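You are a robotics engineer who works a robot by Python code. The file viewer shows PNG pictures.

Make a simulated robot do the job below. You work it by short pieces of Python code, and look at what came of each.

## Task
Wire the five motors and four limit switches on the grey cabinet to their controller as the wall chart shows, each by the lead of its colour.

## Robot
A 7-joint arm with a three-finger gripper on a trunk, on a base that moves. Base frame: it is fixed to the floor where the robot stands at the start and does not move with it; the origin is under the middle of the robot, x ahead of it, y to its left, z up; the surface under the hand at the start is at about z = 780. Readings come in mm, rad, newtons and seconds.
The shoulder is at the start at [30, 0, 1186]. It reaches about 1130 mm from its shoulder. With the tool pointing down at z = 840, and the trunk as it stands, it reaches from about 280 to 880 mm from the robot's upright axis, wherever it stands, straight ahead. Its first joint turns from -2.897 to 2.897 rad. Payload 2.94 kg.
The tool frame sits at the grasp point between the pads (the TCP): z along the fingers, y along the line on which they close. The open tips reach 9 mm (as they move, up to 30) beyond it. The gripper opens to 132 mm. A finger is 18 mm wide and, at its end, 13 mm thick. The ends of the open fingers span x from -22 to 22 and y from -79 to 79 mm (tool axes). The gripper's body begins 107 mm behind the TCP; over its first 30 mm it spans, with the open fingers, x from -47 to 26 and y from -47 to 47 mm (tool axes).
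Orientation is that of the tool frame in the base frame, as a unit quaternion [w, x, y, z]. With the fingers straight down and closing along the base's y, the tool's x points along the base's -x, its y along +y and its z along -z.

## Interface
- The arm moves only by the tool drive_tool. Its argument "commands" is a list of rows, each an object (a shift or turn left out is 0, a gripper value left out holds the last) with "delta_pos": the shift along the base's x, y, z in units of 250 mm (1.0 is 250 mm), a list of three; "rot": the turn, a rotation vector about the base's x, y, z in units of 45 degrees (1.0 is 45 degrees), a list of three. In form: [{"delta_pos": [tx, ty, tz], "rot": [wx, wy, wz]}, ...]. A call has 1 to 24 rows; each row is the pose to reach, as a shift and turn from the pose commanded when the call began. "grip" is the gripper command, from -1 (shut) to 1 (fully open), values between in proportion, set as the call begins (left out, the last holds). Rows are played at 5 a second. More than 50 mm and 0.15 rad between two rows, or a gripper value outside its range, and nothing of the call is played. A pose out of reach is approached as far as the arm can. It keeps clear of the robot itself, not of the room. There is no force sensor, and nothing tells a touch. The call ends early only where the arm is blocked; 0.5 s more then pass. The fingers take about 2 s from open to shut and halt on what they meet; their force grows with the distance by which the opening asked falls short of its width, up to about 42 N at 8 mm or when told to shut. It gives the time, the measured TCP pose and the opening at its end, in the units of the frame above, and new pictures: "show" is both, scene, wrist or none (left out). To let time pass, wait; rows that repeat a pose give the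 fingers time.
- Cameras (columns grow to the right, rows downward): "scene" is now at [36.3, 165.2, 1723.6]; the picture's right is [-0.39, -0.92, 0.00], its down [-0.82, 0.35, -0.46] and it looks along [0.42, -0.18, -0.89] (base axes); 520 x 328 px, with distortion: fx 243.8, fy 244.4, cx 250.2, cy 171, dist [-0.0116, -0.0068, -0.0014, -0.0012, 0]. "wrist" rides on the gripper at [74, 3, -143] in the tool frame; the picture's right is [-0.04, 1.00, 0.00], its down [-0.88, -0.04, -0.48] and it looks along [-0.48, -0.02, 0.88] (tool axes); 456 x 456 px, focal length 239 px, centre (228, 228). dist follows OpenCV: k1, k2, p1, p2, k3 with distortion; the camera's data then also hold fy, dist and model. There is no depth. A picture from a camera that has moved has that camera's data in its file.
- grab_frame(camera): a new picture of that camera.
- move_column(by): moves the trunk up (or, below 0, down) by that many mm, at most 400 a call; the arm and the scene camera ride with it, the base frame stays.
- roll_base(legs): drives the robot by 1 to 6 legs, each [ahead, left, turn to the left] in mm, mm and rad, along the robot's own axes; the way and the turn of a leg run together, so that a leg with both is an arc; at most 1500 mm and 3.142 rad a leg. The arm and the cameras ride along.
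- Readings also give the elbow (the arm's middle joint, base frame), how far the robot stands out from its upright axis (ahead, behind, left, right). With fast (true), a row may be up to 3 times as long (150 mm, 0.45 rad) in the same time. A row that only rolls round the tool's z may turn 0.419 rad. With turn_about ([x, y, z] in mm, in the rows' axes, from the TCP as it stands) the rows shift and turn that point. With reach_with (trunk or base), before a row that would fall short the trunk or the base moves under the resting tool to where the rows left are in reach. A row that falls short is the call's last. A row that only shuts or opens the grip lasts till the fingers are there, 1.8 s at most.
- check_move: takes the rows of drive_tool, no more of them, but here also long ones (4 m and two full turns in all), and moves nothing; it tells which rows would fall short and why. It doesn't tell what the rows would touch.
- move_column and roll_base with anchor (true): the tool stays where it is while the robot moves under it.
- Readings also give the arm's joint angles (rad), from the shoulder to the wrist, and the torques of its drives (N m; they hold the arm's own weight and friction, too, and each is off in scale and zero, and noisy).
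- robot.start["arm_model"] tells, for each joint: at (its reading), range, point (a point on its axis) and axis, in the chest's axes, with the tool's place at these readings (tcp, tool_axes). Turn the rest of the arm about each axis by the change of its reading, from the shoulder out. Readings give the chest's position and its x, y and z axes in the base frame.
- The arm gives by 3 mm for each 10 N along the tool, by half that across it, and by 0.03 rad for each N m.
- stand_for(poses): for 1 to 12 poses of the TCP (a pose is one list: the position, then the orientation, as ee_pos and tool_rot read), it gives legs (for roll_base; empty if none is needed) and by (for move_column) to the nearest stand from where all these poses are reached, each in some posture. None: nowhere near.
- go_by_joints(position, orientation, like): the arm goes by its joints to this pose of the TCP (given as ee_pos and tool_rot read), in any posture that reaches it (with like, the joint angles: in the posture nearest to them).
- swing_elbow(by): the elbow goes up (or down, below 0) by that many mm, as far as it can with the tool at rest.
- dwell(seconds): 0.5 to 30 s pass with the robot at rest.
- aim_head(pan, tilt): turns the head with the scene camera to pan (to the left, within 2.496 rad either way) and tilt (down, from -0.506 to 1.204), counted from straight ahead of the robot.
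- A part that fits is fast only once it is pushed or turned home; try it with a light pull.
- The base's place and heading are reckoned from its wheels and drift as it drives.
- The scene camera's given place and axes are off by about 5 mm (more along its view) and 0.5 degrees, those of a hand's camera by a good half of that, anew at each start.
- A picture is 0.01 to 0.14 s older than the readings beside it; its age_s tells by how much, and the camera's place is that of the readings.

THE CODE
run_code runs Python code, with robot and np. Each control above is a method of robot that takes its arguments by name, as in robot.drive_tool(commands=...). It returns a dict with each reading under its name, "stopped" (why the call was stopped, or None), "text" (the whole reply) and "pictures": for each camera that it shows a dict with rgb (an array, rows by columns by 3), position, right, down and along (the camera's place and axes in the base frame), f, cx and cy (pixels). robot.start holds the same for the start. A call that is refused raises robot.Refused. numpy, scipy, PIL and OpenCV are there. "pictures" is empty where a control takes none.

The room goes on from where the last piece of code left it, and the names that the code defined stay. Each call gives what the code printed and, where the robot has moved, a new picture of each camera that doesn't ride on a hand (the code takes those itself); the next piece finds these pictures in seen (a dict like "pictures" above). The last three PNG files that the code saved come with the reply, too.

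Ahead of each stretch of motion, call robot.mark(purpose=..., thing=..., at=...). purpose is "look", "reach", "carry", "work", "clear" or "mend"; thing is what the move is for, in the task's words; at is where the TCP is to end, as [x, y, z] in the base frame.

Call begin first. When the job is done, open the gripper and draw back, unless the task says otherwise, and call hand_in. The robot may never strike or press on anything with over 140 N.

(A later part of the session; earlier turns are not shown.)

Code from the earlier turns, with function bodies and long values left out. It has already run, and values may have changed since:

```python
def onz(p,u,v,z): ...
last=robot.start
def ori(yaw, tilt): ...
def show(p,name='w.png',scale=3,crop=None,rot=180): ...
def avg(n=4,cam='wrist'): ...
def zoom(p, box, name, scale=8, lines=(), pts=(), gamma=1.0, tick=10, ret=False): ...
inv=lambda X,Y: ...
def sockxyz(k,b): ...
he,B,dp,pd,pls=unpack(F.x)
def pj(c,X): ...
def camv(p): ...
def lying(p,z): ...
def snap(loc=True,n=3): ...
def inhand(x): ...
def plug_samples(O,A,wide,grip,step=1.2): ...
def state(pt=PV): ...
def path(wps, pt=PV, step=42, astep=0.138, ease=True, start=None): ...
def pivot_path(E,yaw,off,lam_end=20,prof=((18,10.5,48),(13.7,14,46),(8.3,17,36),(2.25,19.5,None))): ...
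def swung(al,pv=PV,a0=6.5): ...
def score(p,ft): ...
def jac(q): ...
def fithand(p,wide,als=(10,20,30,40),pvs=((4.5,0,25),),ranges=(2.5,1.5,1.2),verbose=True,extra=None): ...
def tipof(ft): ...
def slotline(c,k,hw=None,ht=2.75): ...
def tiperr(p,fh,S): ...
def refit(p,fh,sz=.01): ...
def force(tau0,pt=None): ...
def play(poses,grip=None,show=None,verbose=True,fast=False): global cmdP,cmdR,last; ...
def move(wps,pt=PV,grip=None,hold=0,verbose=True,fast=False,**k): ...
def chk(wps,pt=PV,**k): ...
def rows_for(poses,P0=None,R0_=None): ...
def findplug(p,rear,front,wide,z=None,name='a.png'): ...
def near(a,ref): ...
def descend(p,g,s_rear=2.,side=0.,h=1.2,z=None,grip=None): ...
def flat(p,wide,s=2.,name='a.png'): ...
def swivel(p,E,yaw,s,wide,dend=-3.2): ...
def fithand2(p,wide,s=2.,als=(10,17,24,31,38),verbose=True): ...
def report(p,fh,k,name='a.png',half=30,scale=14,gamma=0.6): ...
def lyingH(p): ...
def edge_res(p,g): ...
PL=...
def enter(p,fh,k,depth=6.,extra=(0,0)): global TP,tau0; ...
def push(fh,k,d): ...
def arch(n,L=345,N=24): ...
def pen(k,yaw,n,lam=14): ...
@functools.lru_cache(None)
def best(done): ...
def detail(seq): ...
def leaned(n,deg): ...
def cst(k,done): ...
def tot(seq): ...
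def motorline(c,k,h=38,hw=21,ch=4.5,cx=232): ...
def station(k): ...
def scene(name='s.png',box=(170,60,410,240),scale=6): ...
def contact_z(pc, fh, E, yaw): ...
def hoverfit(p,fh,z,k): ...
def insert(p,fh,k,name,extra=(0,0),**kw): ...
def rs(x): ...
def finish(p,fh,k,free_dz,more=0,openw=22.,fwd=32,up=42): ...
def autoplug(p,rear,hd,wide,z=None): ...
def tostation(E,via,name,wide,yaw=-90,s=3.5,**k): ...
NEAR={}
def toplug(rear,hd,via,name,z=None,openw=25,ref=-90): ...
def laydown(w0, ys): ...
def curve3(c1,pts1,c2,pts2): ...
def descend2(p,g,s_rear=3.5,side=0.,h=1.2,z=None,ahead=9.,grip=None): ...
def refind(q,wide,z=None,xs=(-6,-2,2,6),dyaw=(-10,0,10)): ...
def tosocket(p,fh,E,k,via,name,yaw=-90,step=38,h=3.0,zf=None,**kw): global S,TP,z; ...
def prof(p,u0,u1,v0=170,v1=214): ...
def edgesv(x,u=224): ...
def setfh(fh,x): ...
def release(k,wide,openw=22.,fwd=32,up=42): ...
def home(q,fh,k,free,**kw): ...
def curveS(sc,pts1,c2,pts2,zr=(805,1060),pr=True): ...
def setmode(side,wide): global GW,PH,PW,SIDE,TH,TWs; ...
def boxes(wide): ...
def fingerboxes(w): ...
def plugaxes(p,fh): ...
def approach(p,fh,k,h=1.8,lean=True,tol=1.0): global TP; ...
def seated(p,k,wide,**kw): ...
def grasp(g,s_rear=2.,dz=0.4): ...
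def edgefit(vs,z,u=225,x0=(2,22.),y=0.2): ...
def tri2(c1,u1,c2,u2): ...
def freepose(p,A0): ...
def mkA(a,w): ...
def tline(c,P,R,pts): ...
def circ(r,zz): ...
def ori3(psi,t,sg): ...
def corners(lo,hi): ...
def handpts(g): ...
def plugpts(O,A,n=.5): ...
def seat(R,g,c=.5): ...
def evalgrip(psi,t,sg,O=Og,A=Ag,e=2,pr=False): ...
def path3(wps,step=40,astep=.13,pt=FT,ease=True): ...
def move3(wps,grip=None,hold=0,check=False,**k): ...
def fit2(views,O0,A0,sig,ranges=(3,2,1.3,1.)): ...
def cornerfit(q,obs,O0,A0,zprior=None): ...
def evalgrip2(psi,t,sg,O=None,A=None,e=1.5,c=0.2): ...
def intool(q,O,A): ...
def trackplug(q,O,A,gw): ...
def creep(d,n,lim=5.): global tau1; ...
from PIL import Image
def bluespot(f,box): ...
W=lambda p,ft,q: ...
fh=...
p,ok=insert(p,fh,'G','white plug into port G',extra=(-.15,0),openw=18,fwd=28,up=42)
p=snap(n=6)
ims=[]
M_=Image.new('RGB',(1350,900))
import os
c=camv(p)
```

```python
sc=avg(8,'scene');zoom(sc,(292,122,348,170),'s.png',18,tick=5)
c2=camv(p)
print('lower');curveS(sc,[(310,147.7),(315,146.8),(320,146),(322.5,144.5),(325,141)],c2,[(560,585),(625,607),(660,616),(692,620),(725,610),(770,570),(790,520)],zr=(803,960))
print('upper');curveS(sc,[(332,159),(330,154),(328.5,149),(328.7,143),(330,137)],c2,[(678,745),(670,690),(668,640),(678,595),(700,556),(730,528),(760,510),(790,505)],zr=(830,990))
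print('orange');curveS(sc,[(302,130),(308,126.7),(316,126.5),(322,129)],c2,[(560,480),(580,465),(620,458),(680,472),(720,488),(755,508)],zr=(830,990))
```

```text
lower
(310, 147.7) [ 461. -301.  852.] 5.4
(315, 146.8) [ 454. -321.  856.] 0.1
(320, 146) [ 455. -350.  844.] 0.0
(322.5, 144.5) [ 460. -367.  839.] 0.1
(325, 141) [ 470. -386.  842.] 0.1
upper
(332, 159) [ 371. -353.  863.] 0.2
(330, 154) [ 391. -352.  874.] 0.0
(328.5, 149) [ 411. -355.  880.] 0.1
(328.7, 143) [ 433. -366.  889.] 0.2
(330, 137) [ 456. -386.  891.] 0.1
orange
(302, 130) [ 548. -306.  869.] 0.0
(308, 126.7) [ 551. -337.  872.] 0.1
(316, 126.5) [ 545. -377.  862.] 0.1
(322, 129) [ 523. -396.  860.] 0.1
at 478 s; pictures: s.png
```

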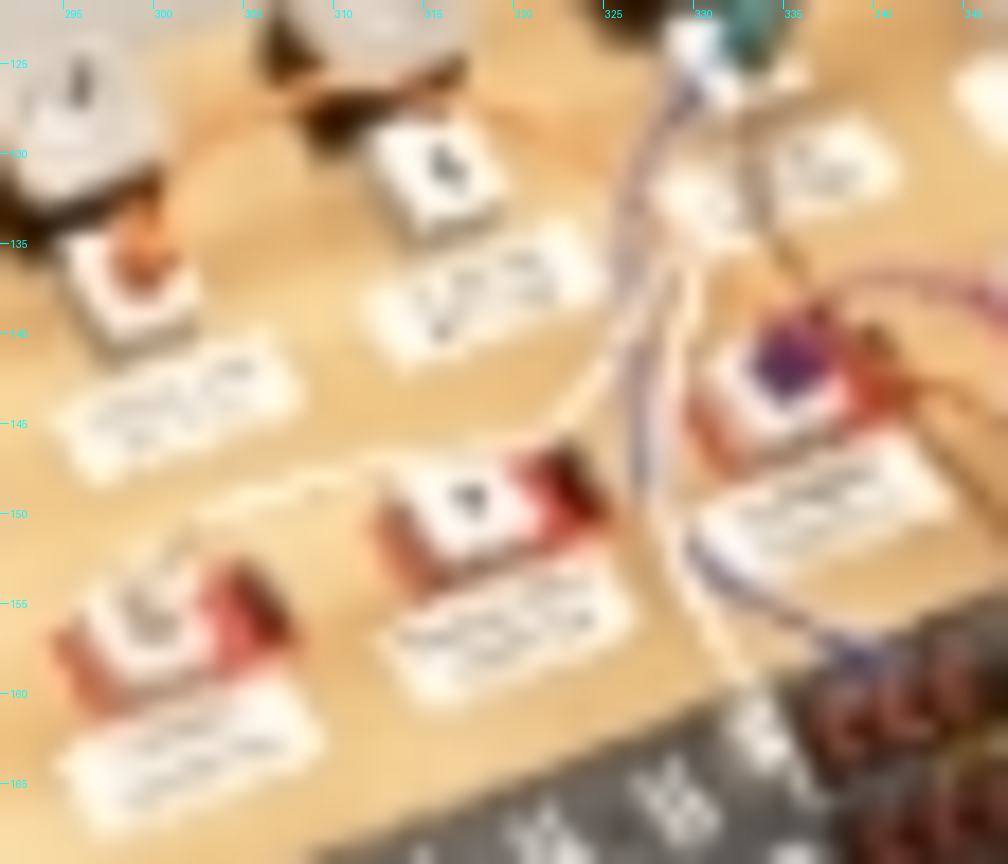

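```python
setmode(False,False)
rear=NEAR['grey'][:2];hd=np.degrees(NEAR['grey'][2])
p=toplug(rear,hd,[(320,-290,905,0,12),(326,-140,875,1,2)],'grey lead',ref=0)
g=autoplug(p,rear,hd,False)
```

```text
9 rows: every row is in reach
t 480.6 pos [326.8, -70.9, 846.4] err [-2.12  0.07  3.2 ] rot [-0.11 -0.   -0.05] grip 25.1 q [0.236, 0.3, 0.522, 2.314, 0.15, 0.002, -0.424] trunk -271.0
located n 2 med px 0.04 P [326.37 -70.   845.54] vs read [-0.26  0.73 -1.05] [0.06 0.03 0.01] sd [0.94 0.9  0.97] vs cmd [-2.54  0.98  2.34] [-0.01  0.07 -0.16]
plug rear [322.48 -63.41] heading 181.9 dz -0.0 rms 0.12 60
at 481 s; pictures: scene, w.png, a.png
```

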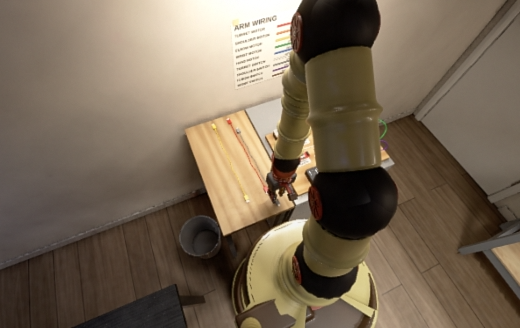

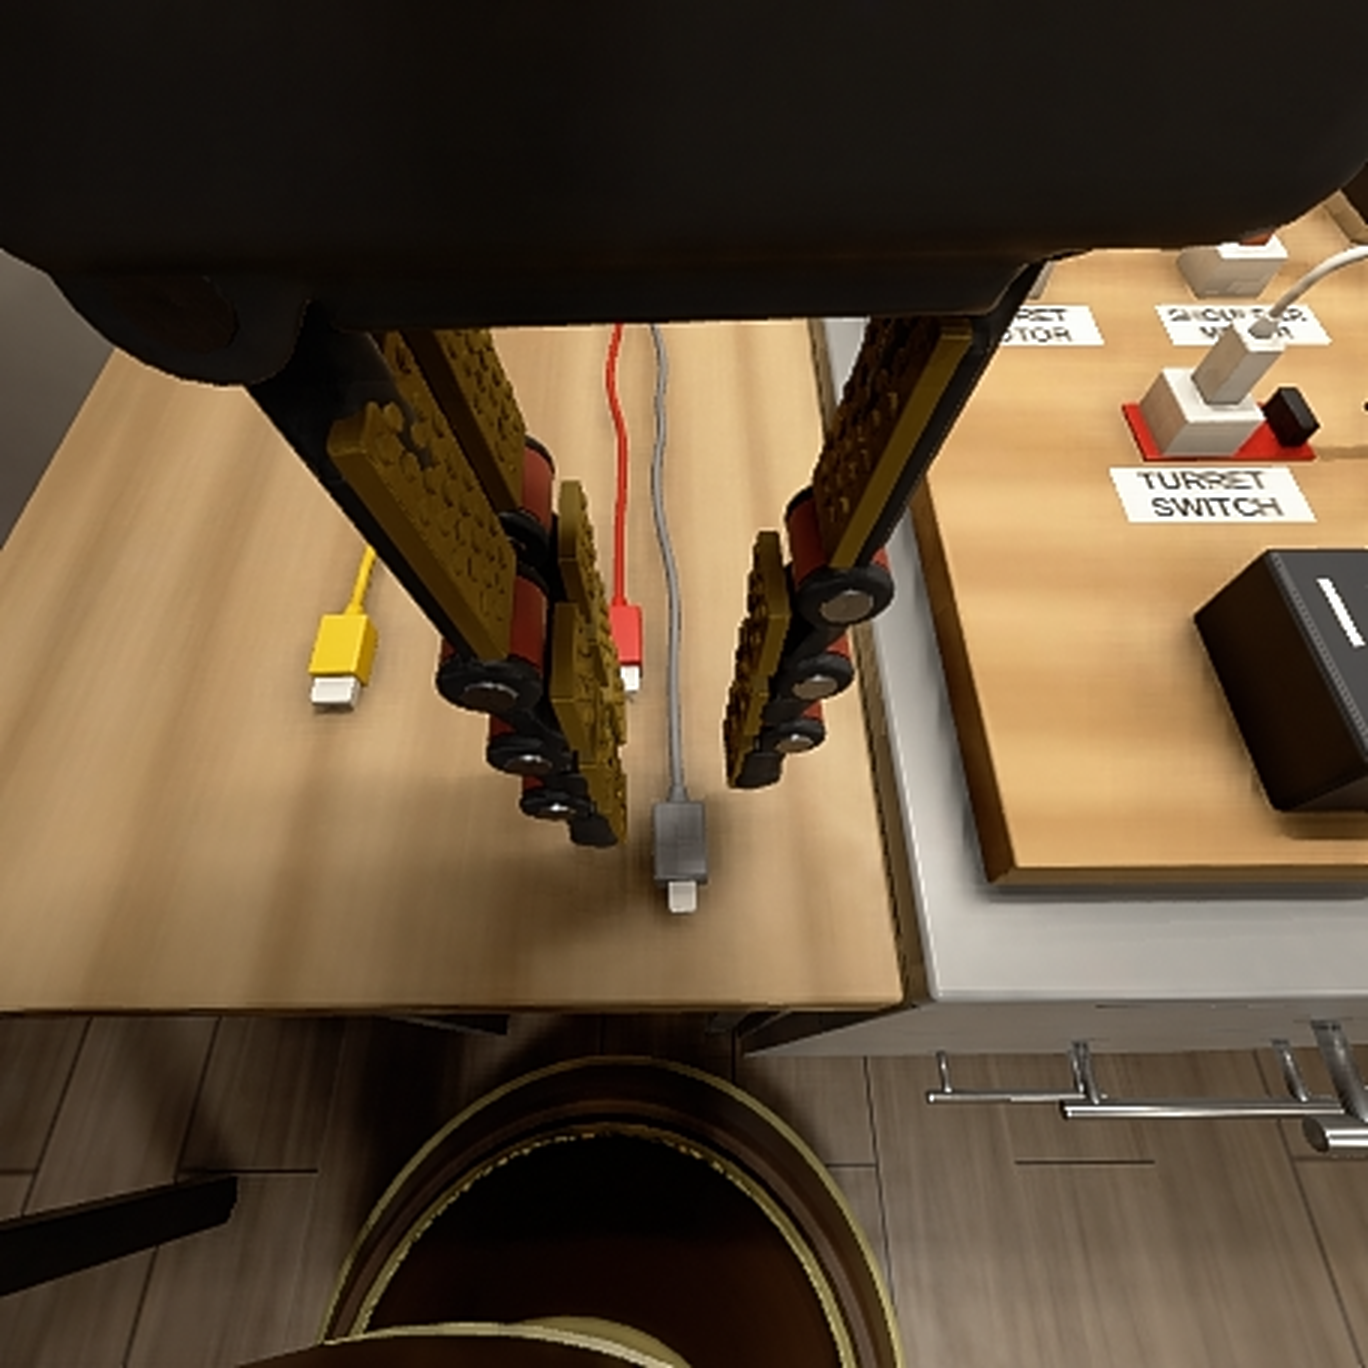

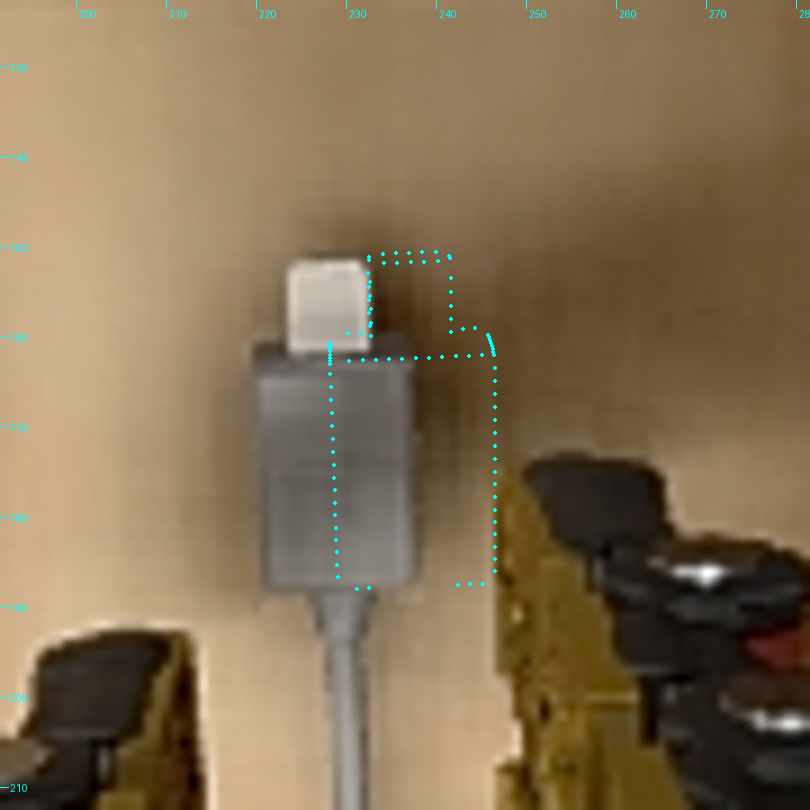

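```python
g=findplug(p,(680,803),(681,877),False)
if abs(g['x'][1]+71)<2.5:
    p,g=descend(p,g,3.5,0,1.6)
```

```text
plug rear [323.06 -71.19] heading -178.8 dz -0.2 rms 0.30
t 481.9 pos [328.1, -73.6, 812.0] err [-1.04 -1.51  1.54] rot [-0.12  0.11  0.18] grip 25.1 q [0.239, 0.361, 0.607, 2.234, 0.021, -0.063, -0.284] trunk -256.0
located n 1 med px 0.03 P [328.79 -72.88 812.91] vs read [0.63 0.02 0.67] [-0.02 -0.02  0.02] sd [1.02 0.97 0.92] vs cmd [-0.35 -0.79  2.46] [-0.12  0.12  0.16]
in tool [ 5.32  1.57 26.49] yaw err 0.6 rms 0.30 tip height 1.7 [-1.48, -20.01, -13.71, -0.11, -0.04, 0.13, -0.05]
at 482 s; pictures: scene, a.png, b.png
```

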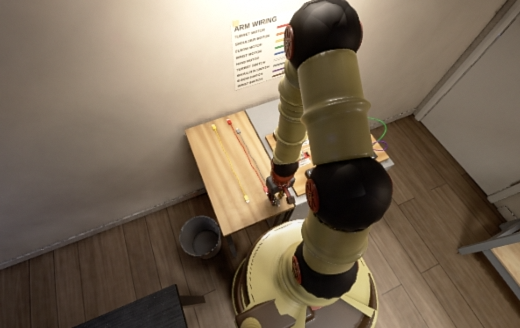

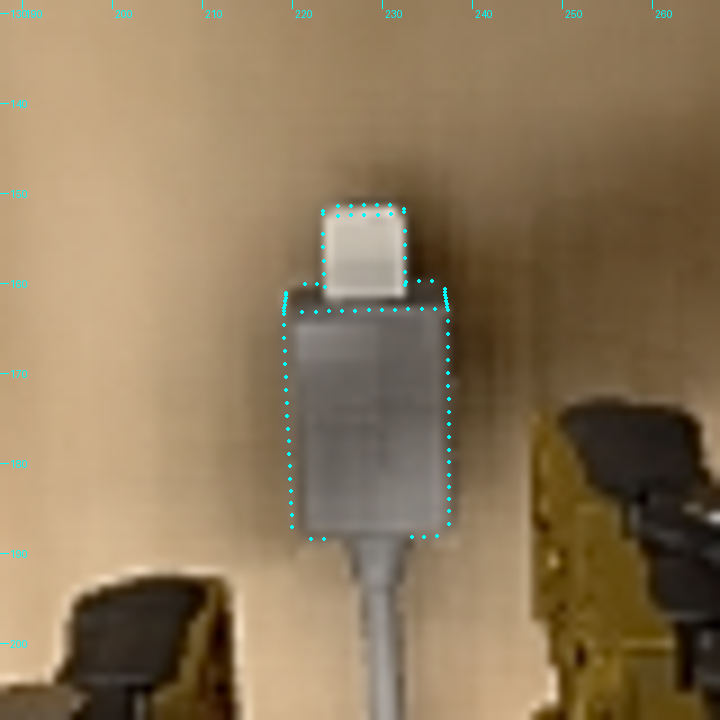

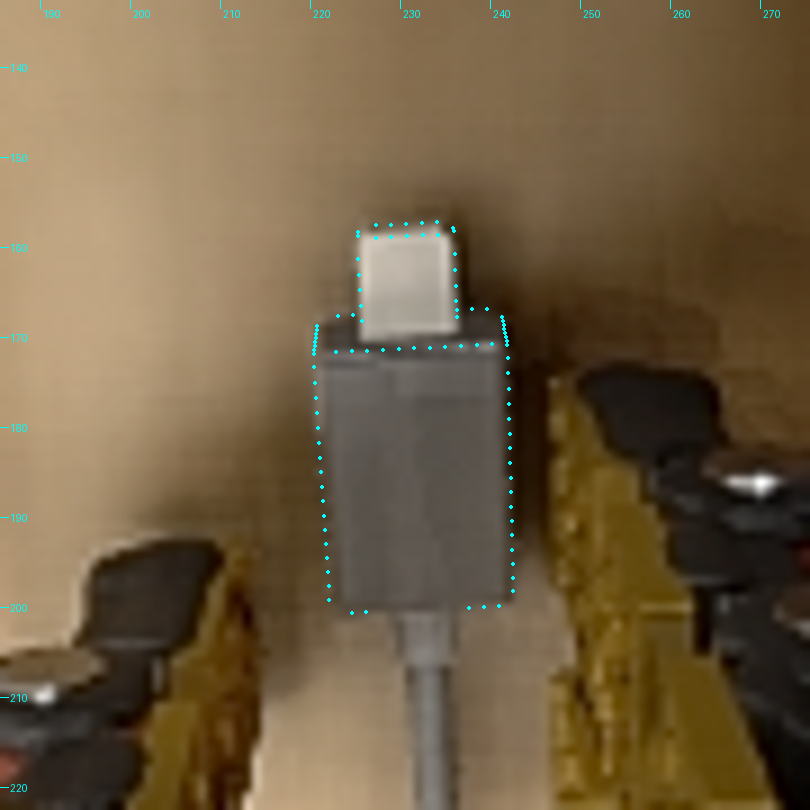

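```python
grasp(g,3.5,dz=0.)
if 13.5<last['grip_width']<16.5:
    w0=state()
    robot.mark(purpose='carry',thing='grey lead',at=[696,-55,1200])
    wp=[w0+[5,0,40,0,0],(438,-72,995,-20,0),(585,-66,1108,-56,0),(672,-54,1138,-80,0),(694,-48,1178,-90,0)]
    if chk(wp,step=34): move(wp,step=34)
    p=snap(False,1);show(p,'a.png',2)
    sc=scene('b.png',(190,30,330,170),7)
```

```text
t 483.3 pos [326.7, -71.6, 812.3] err [-0.59 -1.05  1.84] rot [-0.12  0.23  0.18] grip 15.1 q [0.236, 0.36, 0.606, 2.239, 0.038, -0.065, -0.297] trunk -256.0
19 rows: every row is in reach
t 487.6 pos [690.8, -54.7, 1204.7] err [-3.2 -0.2  2. ] rot [-0.41  0.41  0.16] grip 15.1 q [0.082, 0.497, 0.009, 1.368, -0.005, 1.267, 1.489] trunk -256.0
at 490 s; pictures: scene, a.png, b.png
```

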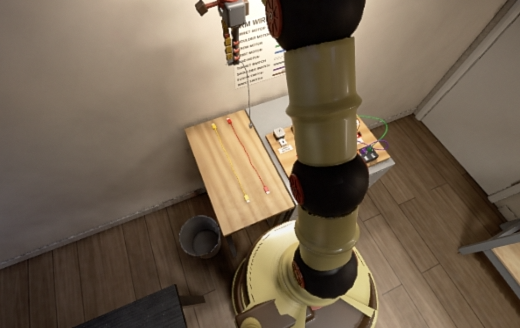

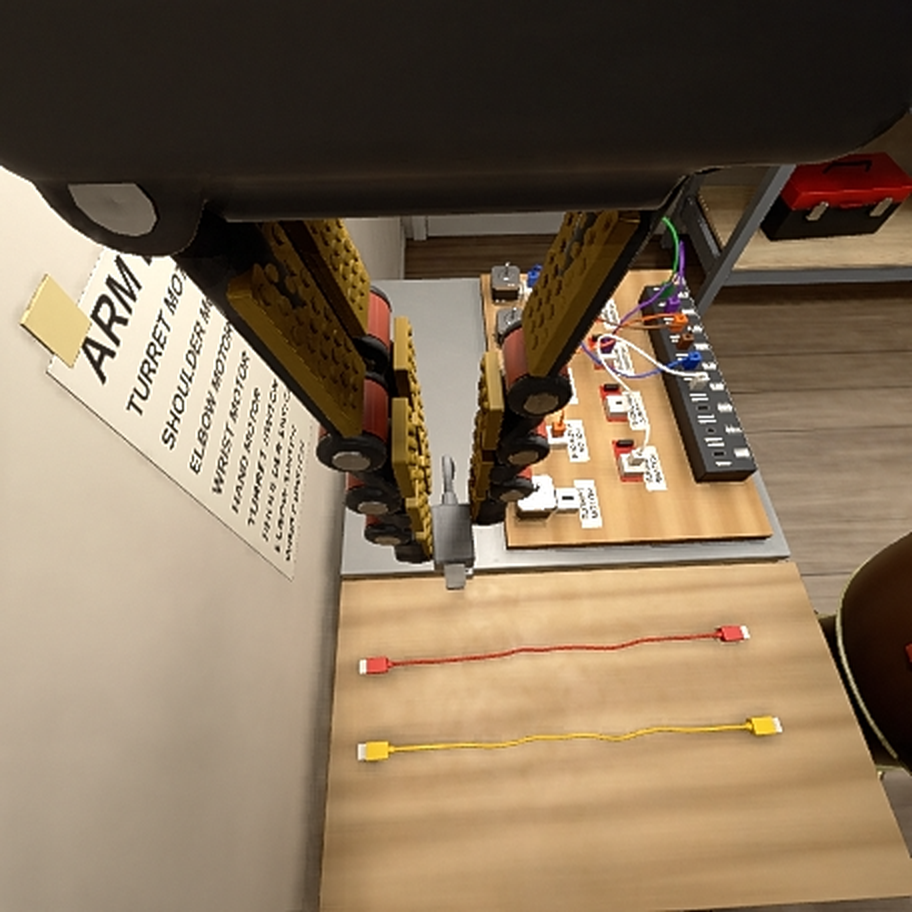

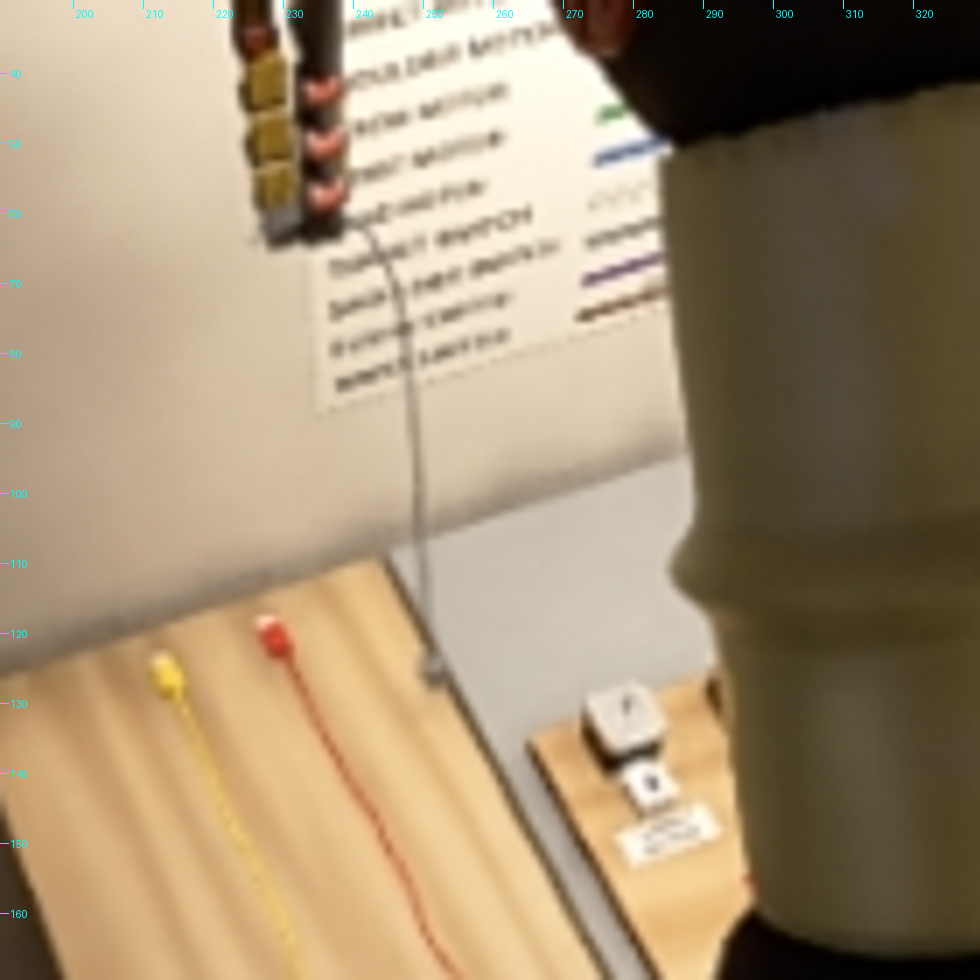

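```python
print(np.round(onz(sc,251.3,125.3,823)))
E=station('m2')
p,fh=tostation(E,[(701,-125,1172,-90,0),(706,-203,1151,-90,0),(701,-272,1122,-90,0),(682,-324,1065,-90,3),(643,-347,992,-90,17),(607,-344,945,-90,36)],'grey lead',False,step=30)
```

```text
[ 681. -115.  823.]
16 rows: every row is in reach
t 495.2 pos [587.8, -333.5, 872.6] err [-2.52 -2.18  0.66] rot [0.12 0.1  0.22] grip 15.1 q [0.236, 0.651, 0.572, 1.492, -1.414, 0.82, 2.566] trunk -256.0
located n 3 med px 0.12 P [ 588.92 -331.74  873.15] vs read [ 1.41  1.05 -0.33] [-0.06 -0.19 -0.18] sd [0.25 0.3  0.33] vs cmd [-1.4  -0.43  1.21] [-0.02 -0.07  0.04]
in hand [ 3.24  0.51 24.78] 90.2 rms 0.40
pivot at [  0.13 -27.43  10.22]
at 495 s; pictures: scene, w.png, a.png
```

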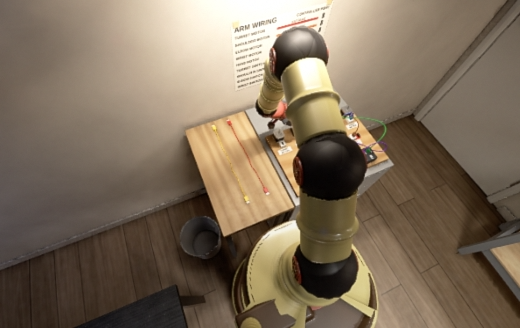

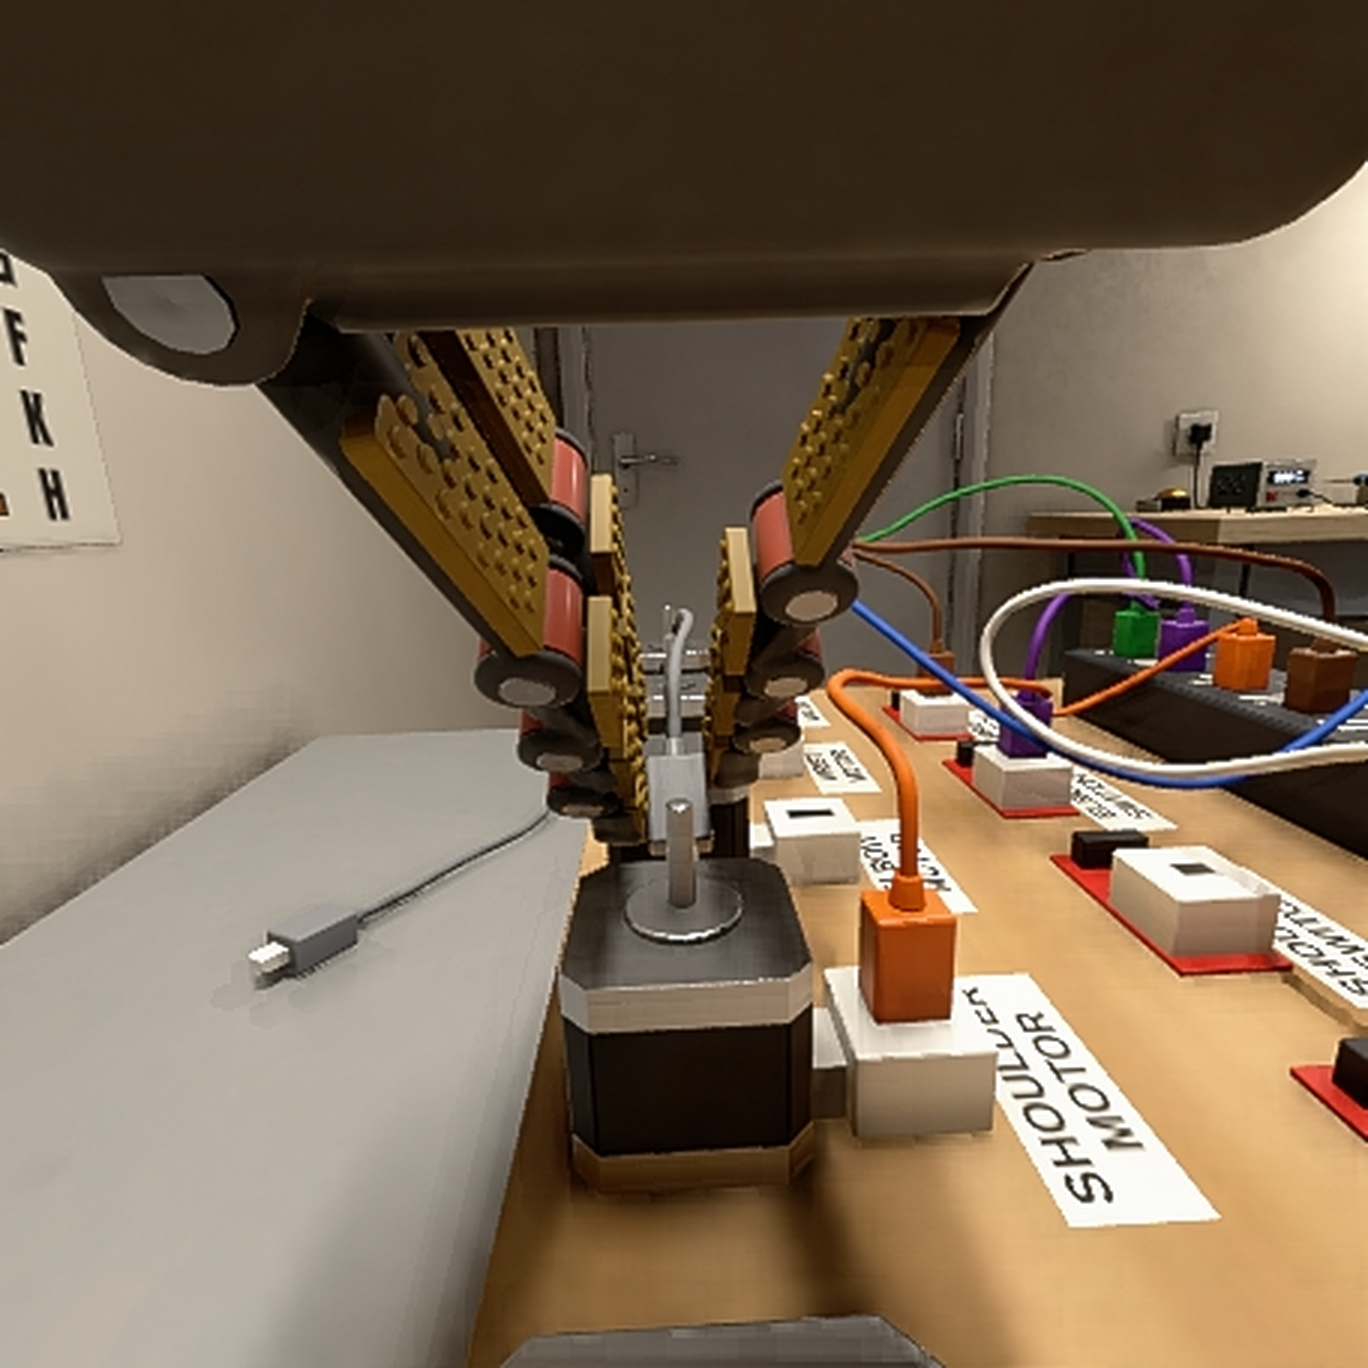

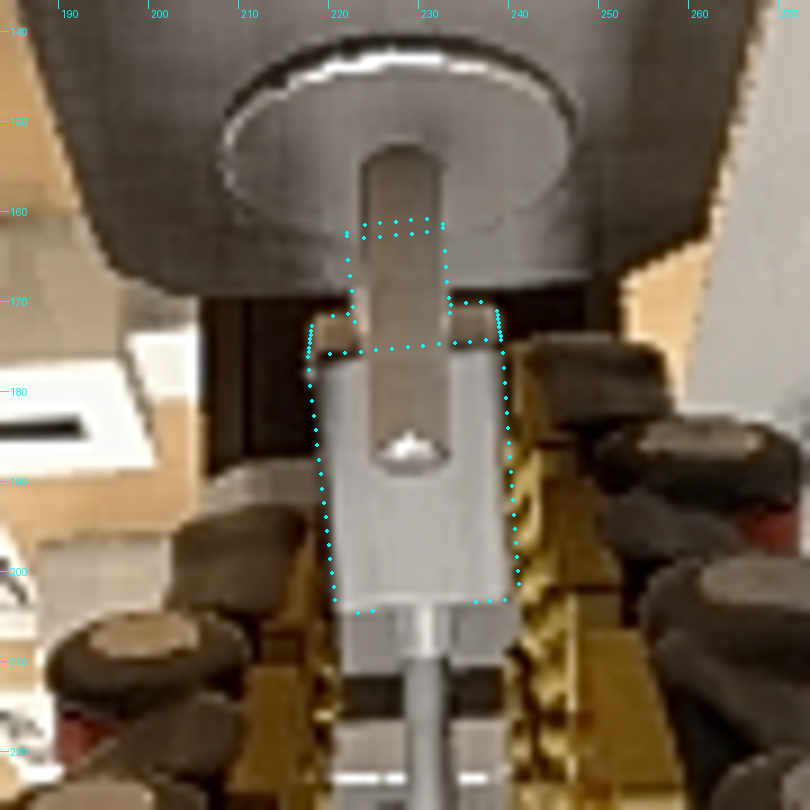

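```python
c=camv(p);GT=(onz(c,*inv(338,909),792),onz(c,*inv(283,937),792));print(GT)
robot.mark(purpose='work',thing='grey lead plug',at=list(E+[0,0,50]))
p,fh=swivel(p,E,-90,3.3,False,-2.8)
prof(p,222,225,172,212);print(edgesv(fh['x'],223.5))
```

```text
(array([ 701.33, -393.12,  792.  ]), array([ 711.49, -377.95,  792.  ]))
t 498.0 pos [587.3, -315.0, 886.7] err [-1.52 -2.24  0.73] rot [-0.52  0.32 -0.06] grip 15.1 q [0.377, 0.632, 0.351, 1.599, -0.703, 0.532, 1.803] trunk -264.0
located n 3 med px 0.04 P [ 587.69 -315.21  886.43] vs read [ 0.55 -0.24  0.03] [-0.   -0.01 -0.04] sd [0.4  0.46 0.77] vs cmd [-1.13 -2.45  0.46] [-0.49  0.29 -0.11]
in hand [ 1.85  0.09 22.28] alpha 21.8 rms 0.26 [0.39 0.54 0.73 0.17]
tongue top root/tip (back,up) [(np.float64(0.3), np.float64(1.6)), (np.float64(0.1), np.float64(-6.1))]
172 [94 89 82] | 173 [118 112 105] | 174 [110 104  98] | 175 [100  94  88] | 176 [94 88 82] | 177 [83 78 72] | 178 [74 69 62] | 179 [72 67 62] | 180 [60 56 51] | 181 [8 4 2] | 182 [10  6  4] | 183 [11  7  5] | 184 [12  8  5] | 185 [12  8  6] | 186 [14  9  6] | 187 [15 10  7] | 188 [17 12  9] | 189 [18 13 10] | 190 [20 14 11] | 191 [23 16 13] | 192 [20 14 10] | 193 [18 12  9] | 194 [18 12  9] | 195 [18 14 10] | 196 [20 15 12] | 197 [21 15 12] | 198 [16 11  8] | 199 [40 36 33] | 200 [110 106 102] | 201 [90 86 83] | 202 [90 87 84] | 203 [93 90 86] | 204 [94 91 87] | 205 [95 92 88] | 206 [97 94 90] | 207 [99 95 92] | 208 [100  97  93] | 209 [106 102  97] | 210 [80 74 70] | 211 [21 13  6] | 
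[177.31 180.15 199.46 209.92]
at 499 s; pictures: scene, a.png
```

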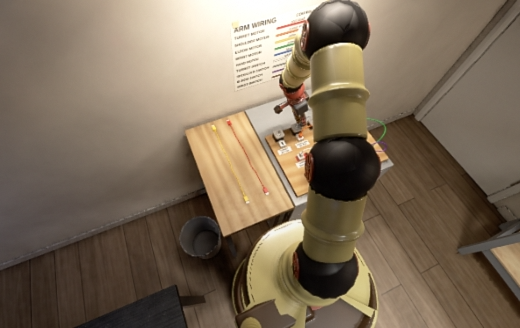

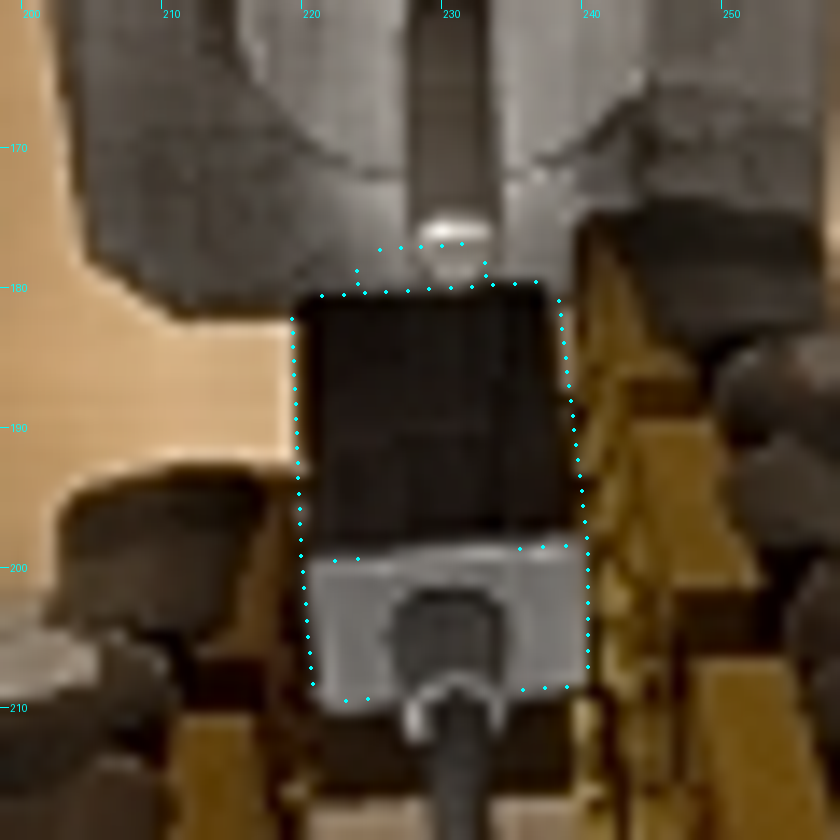

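```python
TP=tipof(fh);lam=np.degrees(fh['x'][3])-.8;S=sockxyz('s2',B);w0=state(TP)
wp=[w0+[0,-6,12,0,0],(583,-330,895,-90,lam),(535,-336,915,-90,lam),(494,S[1]+3,885,-90,lam),(S[0]+31,S[1]+2,S[2]+24,-90,lam),(S[0]+29,S[1],S[2]+2.5,-89.9,lam)]
if chk(wp,TP):
    robot.mark(purpose='carry',thing='grey lead plug',at=list(S-ori(-90,lam).apply(TP)))
    move(wp,pt=TP,step=30);p=snap();show(p);fh=hoverfit(p,fh,22.3,'s2')
```

```text
7 rows: every row is in reach
t 501.3 pos [484.5, -336.7, 875.9] err [-2.2   0.08  1.19] rot [ 0.11  0.01 -0.02] grip 15.1 q [0.489, 0.443, 0.548, 1.737, -0.969, 0.394, 1.981] trunk -264.0
located n 7 med px 0.08 P [ 484.83 -337.27  875.47] vs read [ 0.76 -0.18  0.59] [-0.08  0.01  0.04] sd [0.19 0.17 0.17] vs cmd [-1.88 -0.49  0.75] [ 0.01  0.03 -0.05]
[(21.2, 2.0, 1.91), (21.2, 2.0, 1.9), (21.4, 1.9, 1.94), (21.4, 1.9, 1.91), (21.5, 1.9, 1.89)] -> [ 1.94  0.05 22.3 ] 21.4
s2 tip err [27.39 -0.59  3.19] axis tilt [-1.17  0.45] yaw 0.3
at 501 s; pictures: scene, w.png, a.png
```

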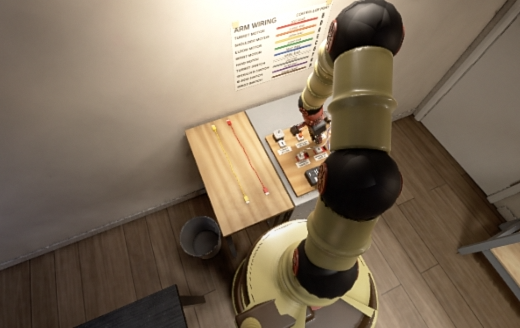

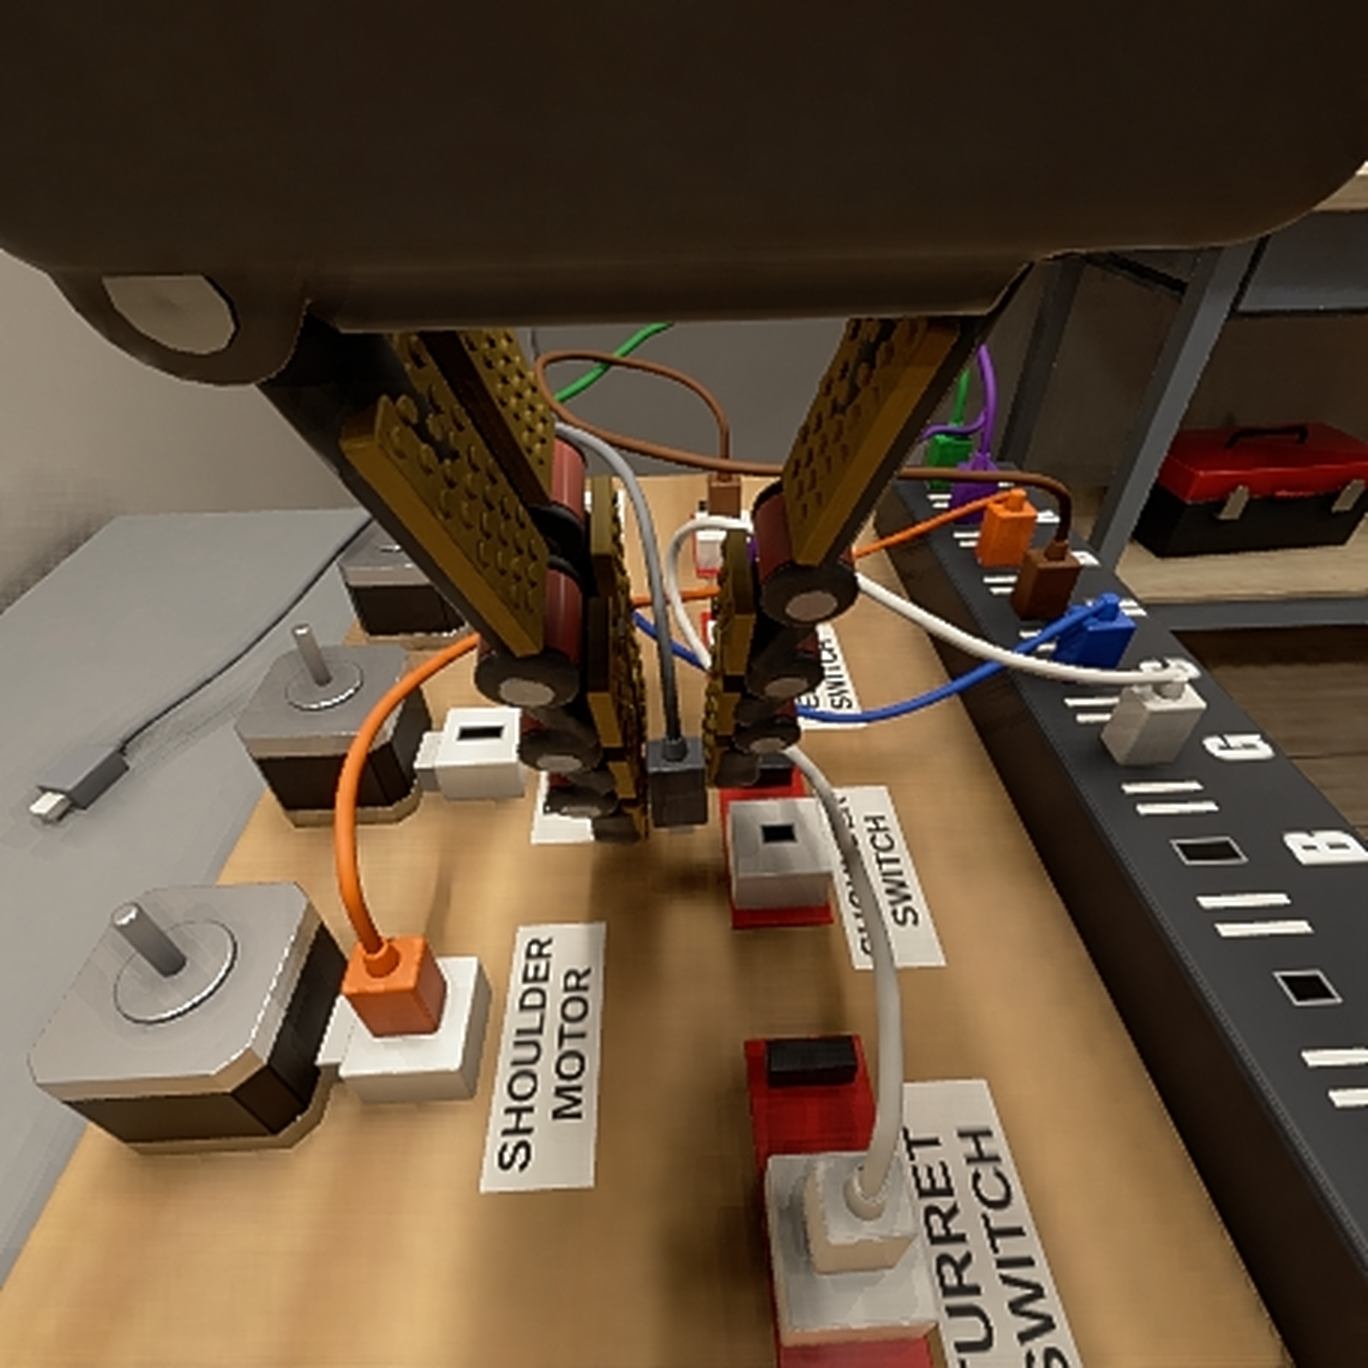

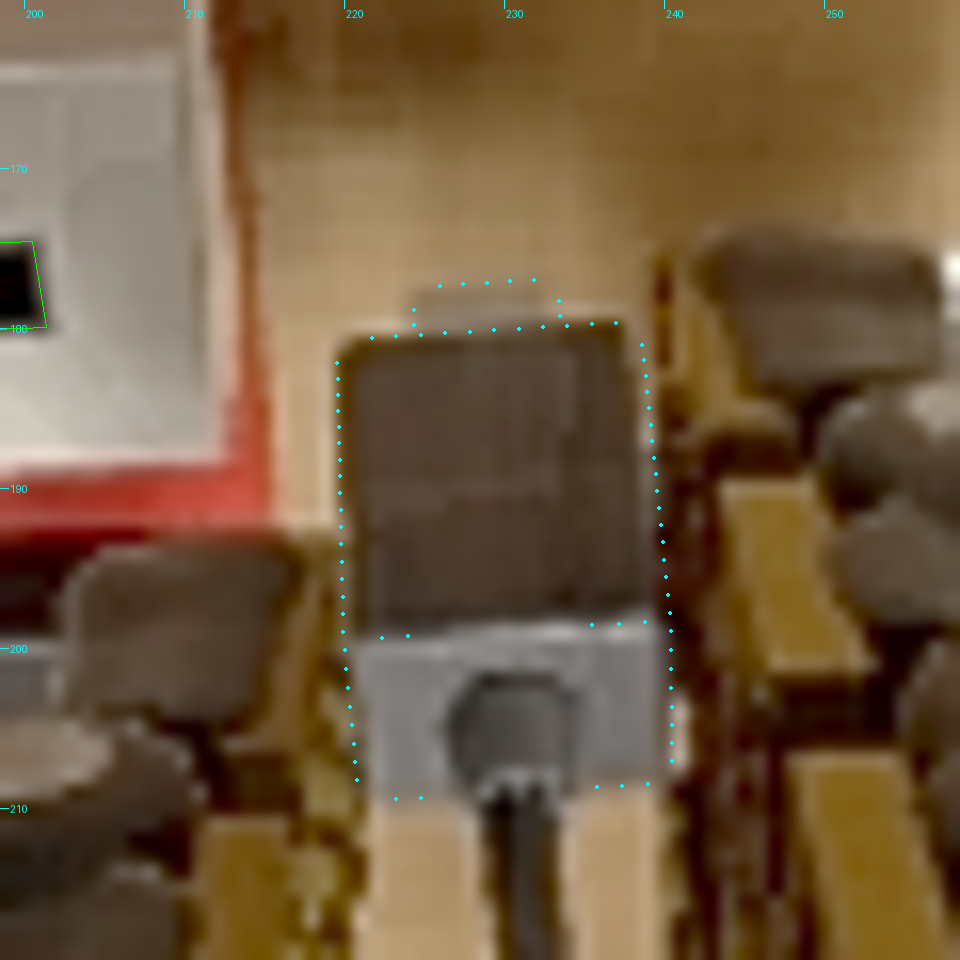

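```python
for k,wd in (('G',False),('C',True),('H',False)): g_=seated(p,k,wd,draw='b.png' if k=='G' else None)
p=approach(p,fh,'s2',h=2.0)
e=report(p,fh,'s2',scale=16);show(p)
```

```text
G seat offset [ 0.13 -0.04  0.17] tilt [-1.53  2.04] sd [0.2  0.17 0.27] rms 0.18
C seat offset [ 0.12 -0.06 -0.09] tilt [0.35 1.28] sd [0.2  0.18 0.29] rms 0.30
H seat offset [-0.12  0.02 -0.6 ] tilt [-0.37  0.55] sd [0.19 0.19 0.28] rms 0.24
t 502.9 pos [458.1, -336.7, 874.7] err [-1.22 -0.51  1.18] rot [0.03 0.12 0.12] grip 15.1 q [0.513, 0.391, 0.614, 1.765, -1.068, 0.365, 2.065] trunk -264.0
located n 11 med px 0.05 P [ 457.01 -335.94  875.19] vs read [-0.11  0.77  0.69] [-0.07 -0.03 -0.01] sd [0.14 0.11 0.11] vs cmd [-2.3   0.25  1.67] [-0.09  0.02  0.05]
s2 tip err [-0.41  0.66  2.93] axis tilt [-1.17  0.35] yaw 0.4
at 503 s; pictures: scene, b.png, a.png, w.png
```

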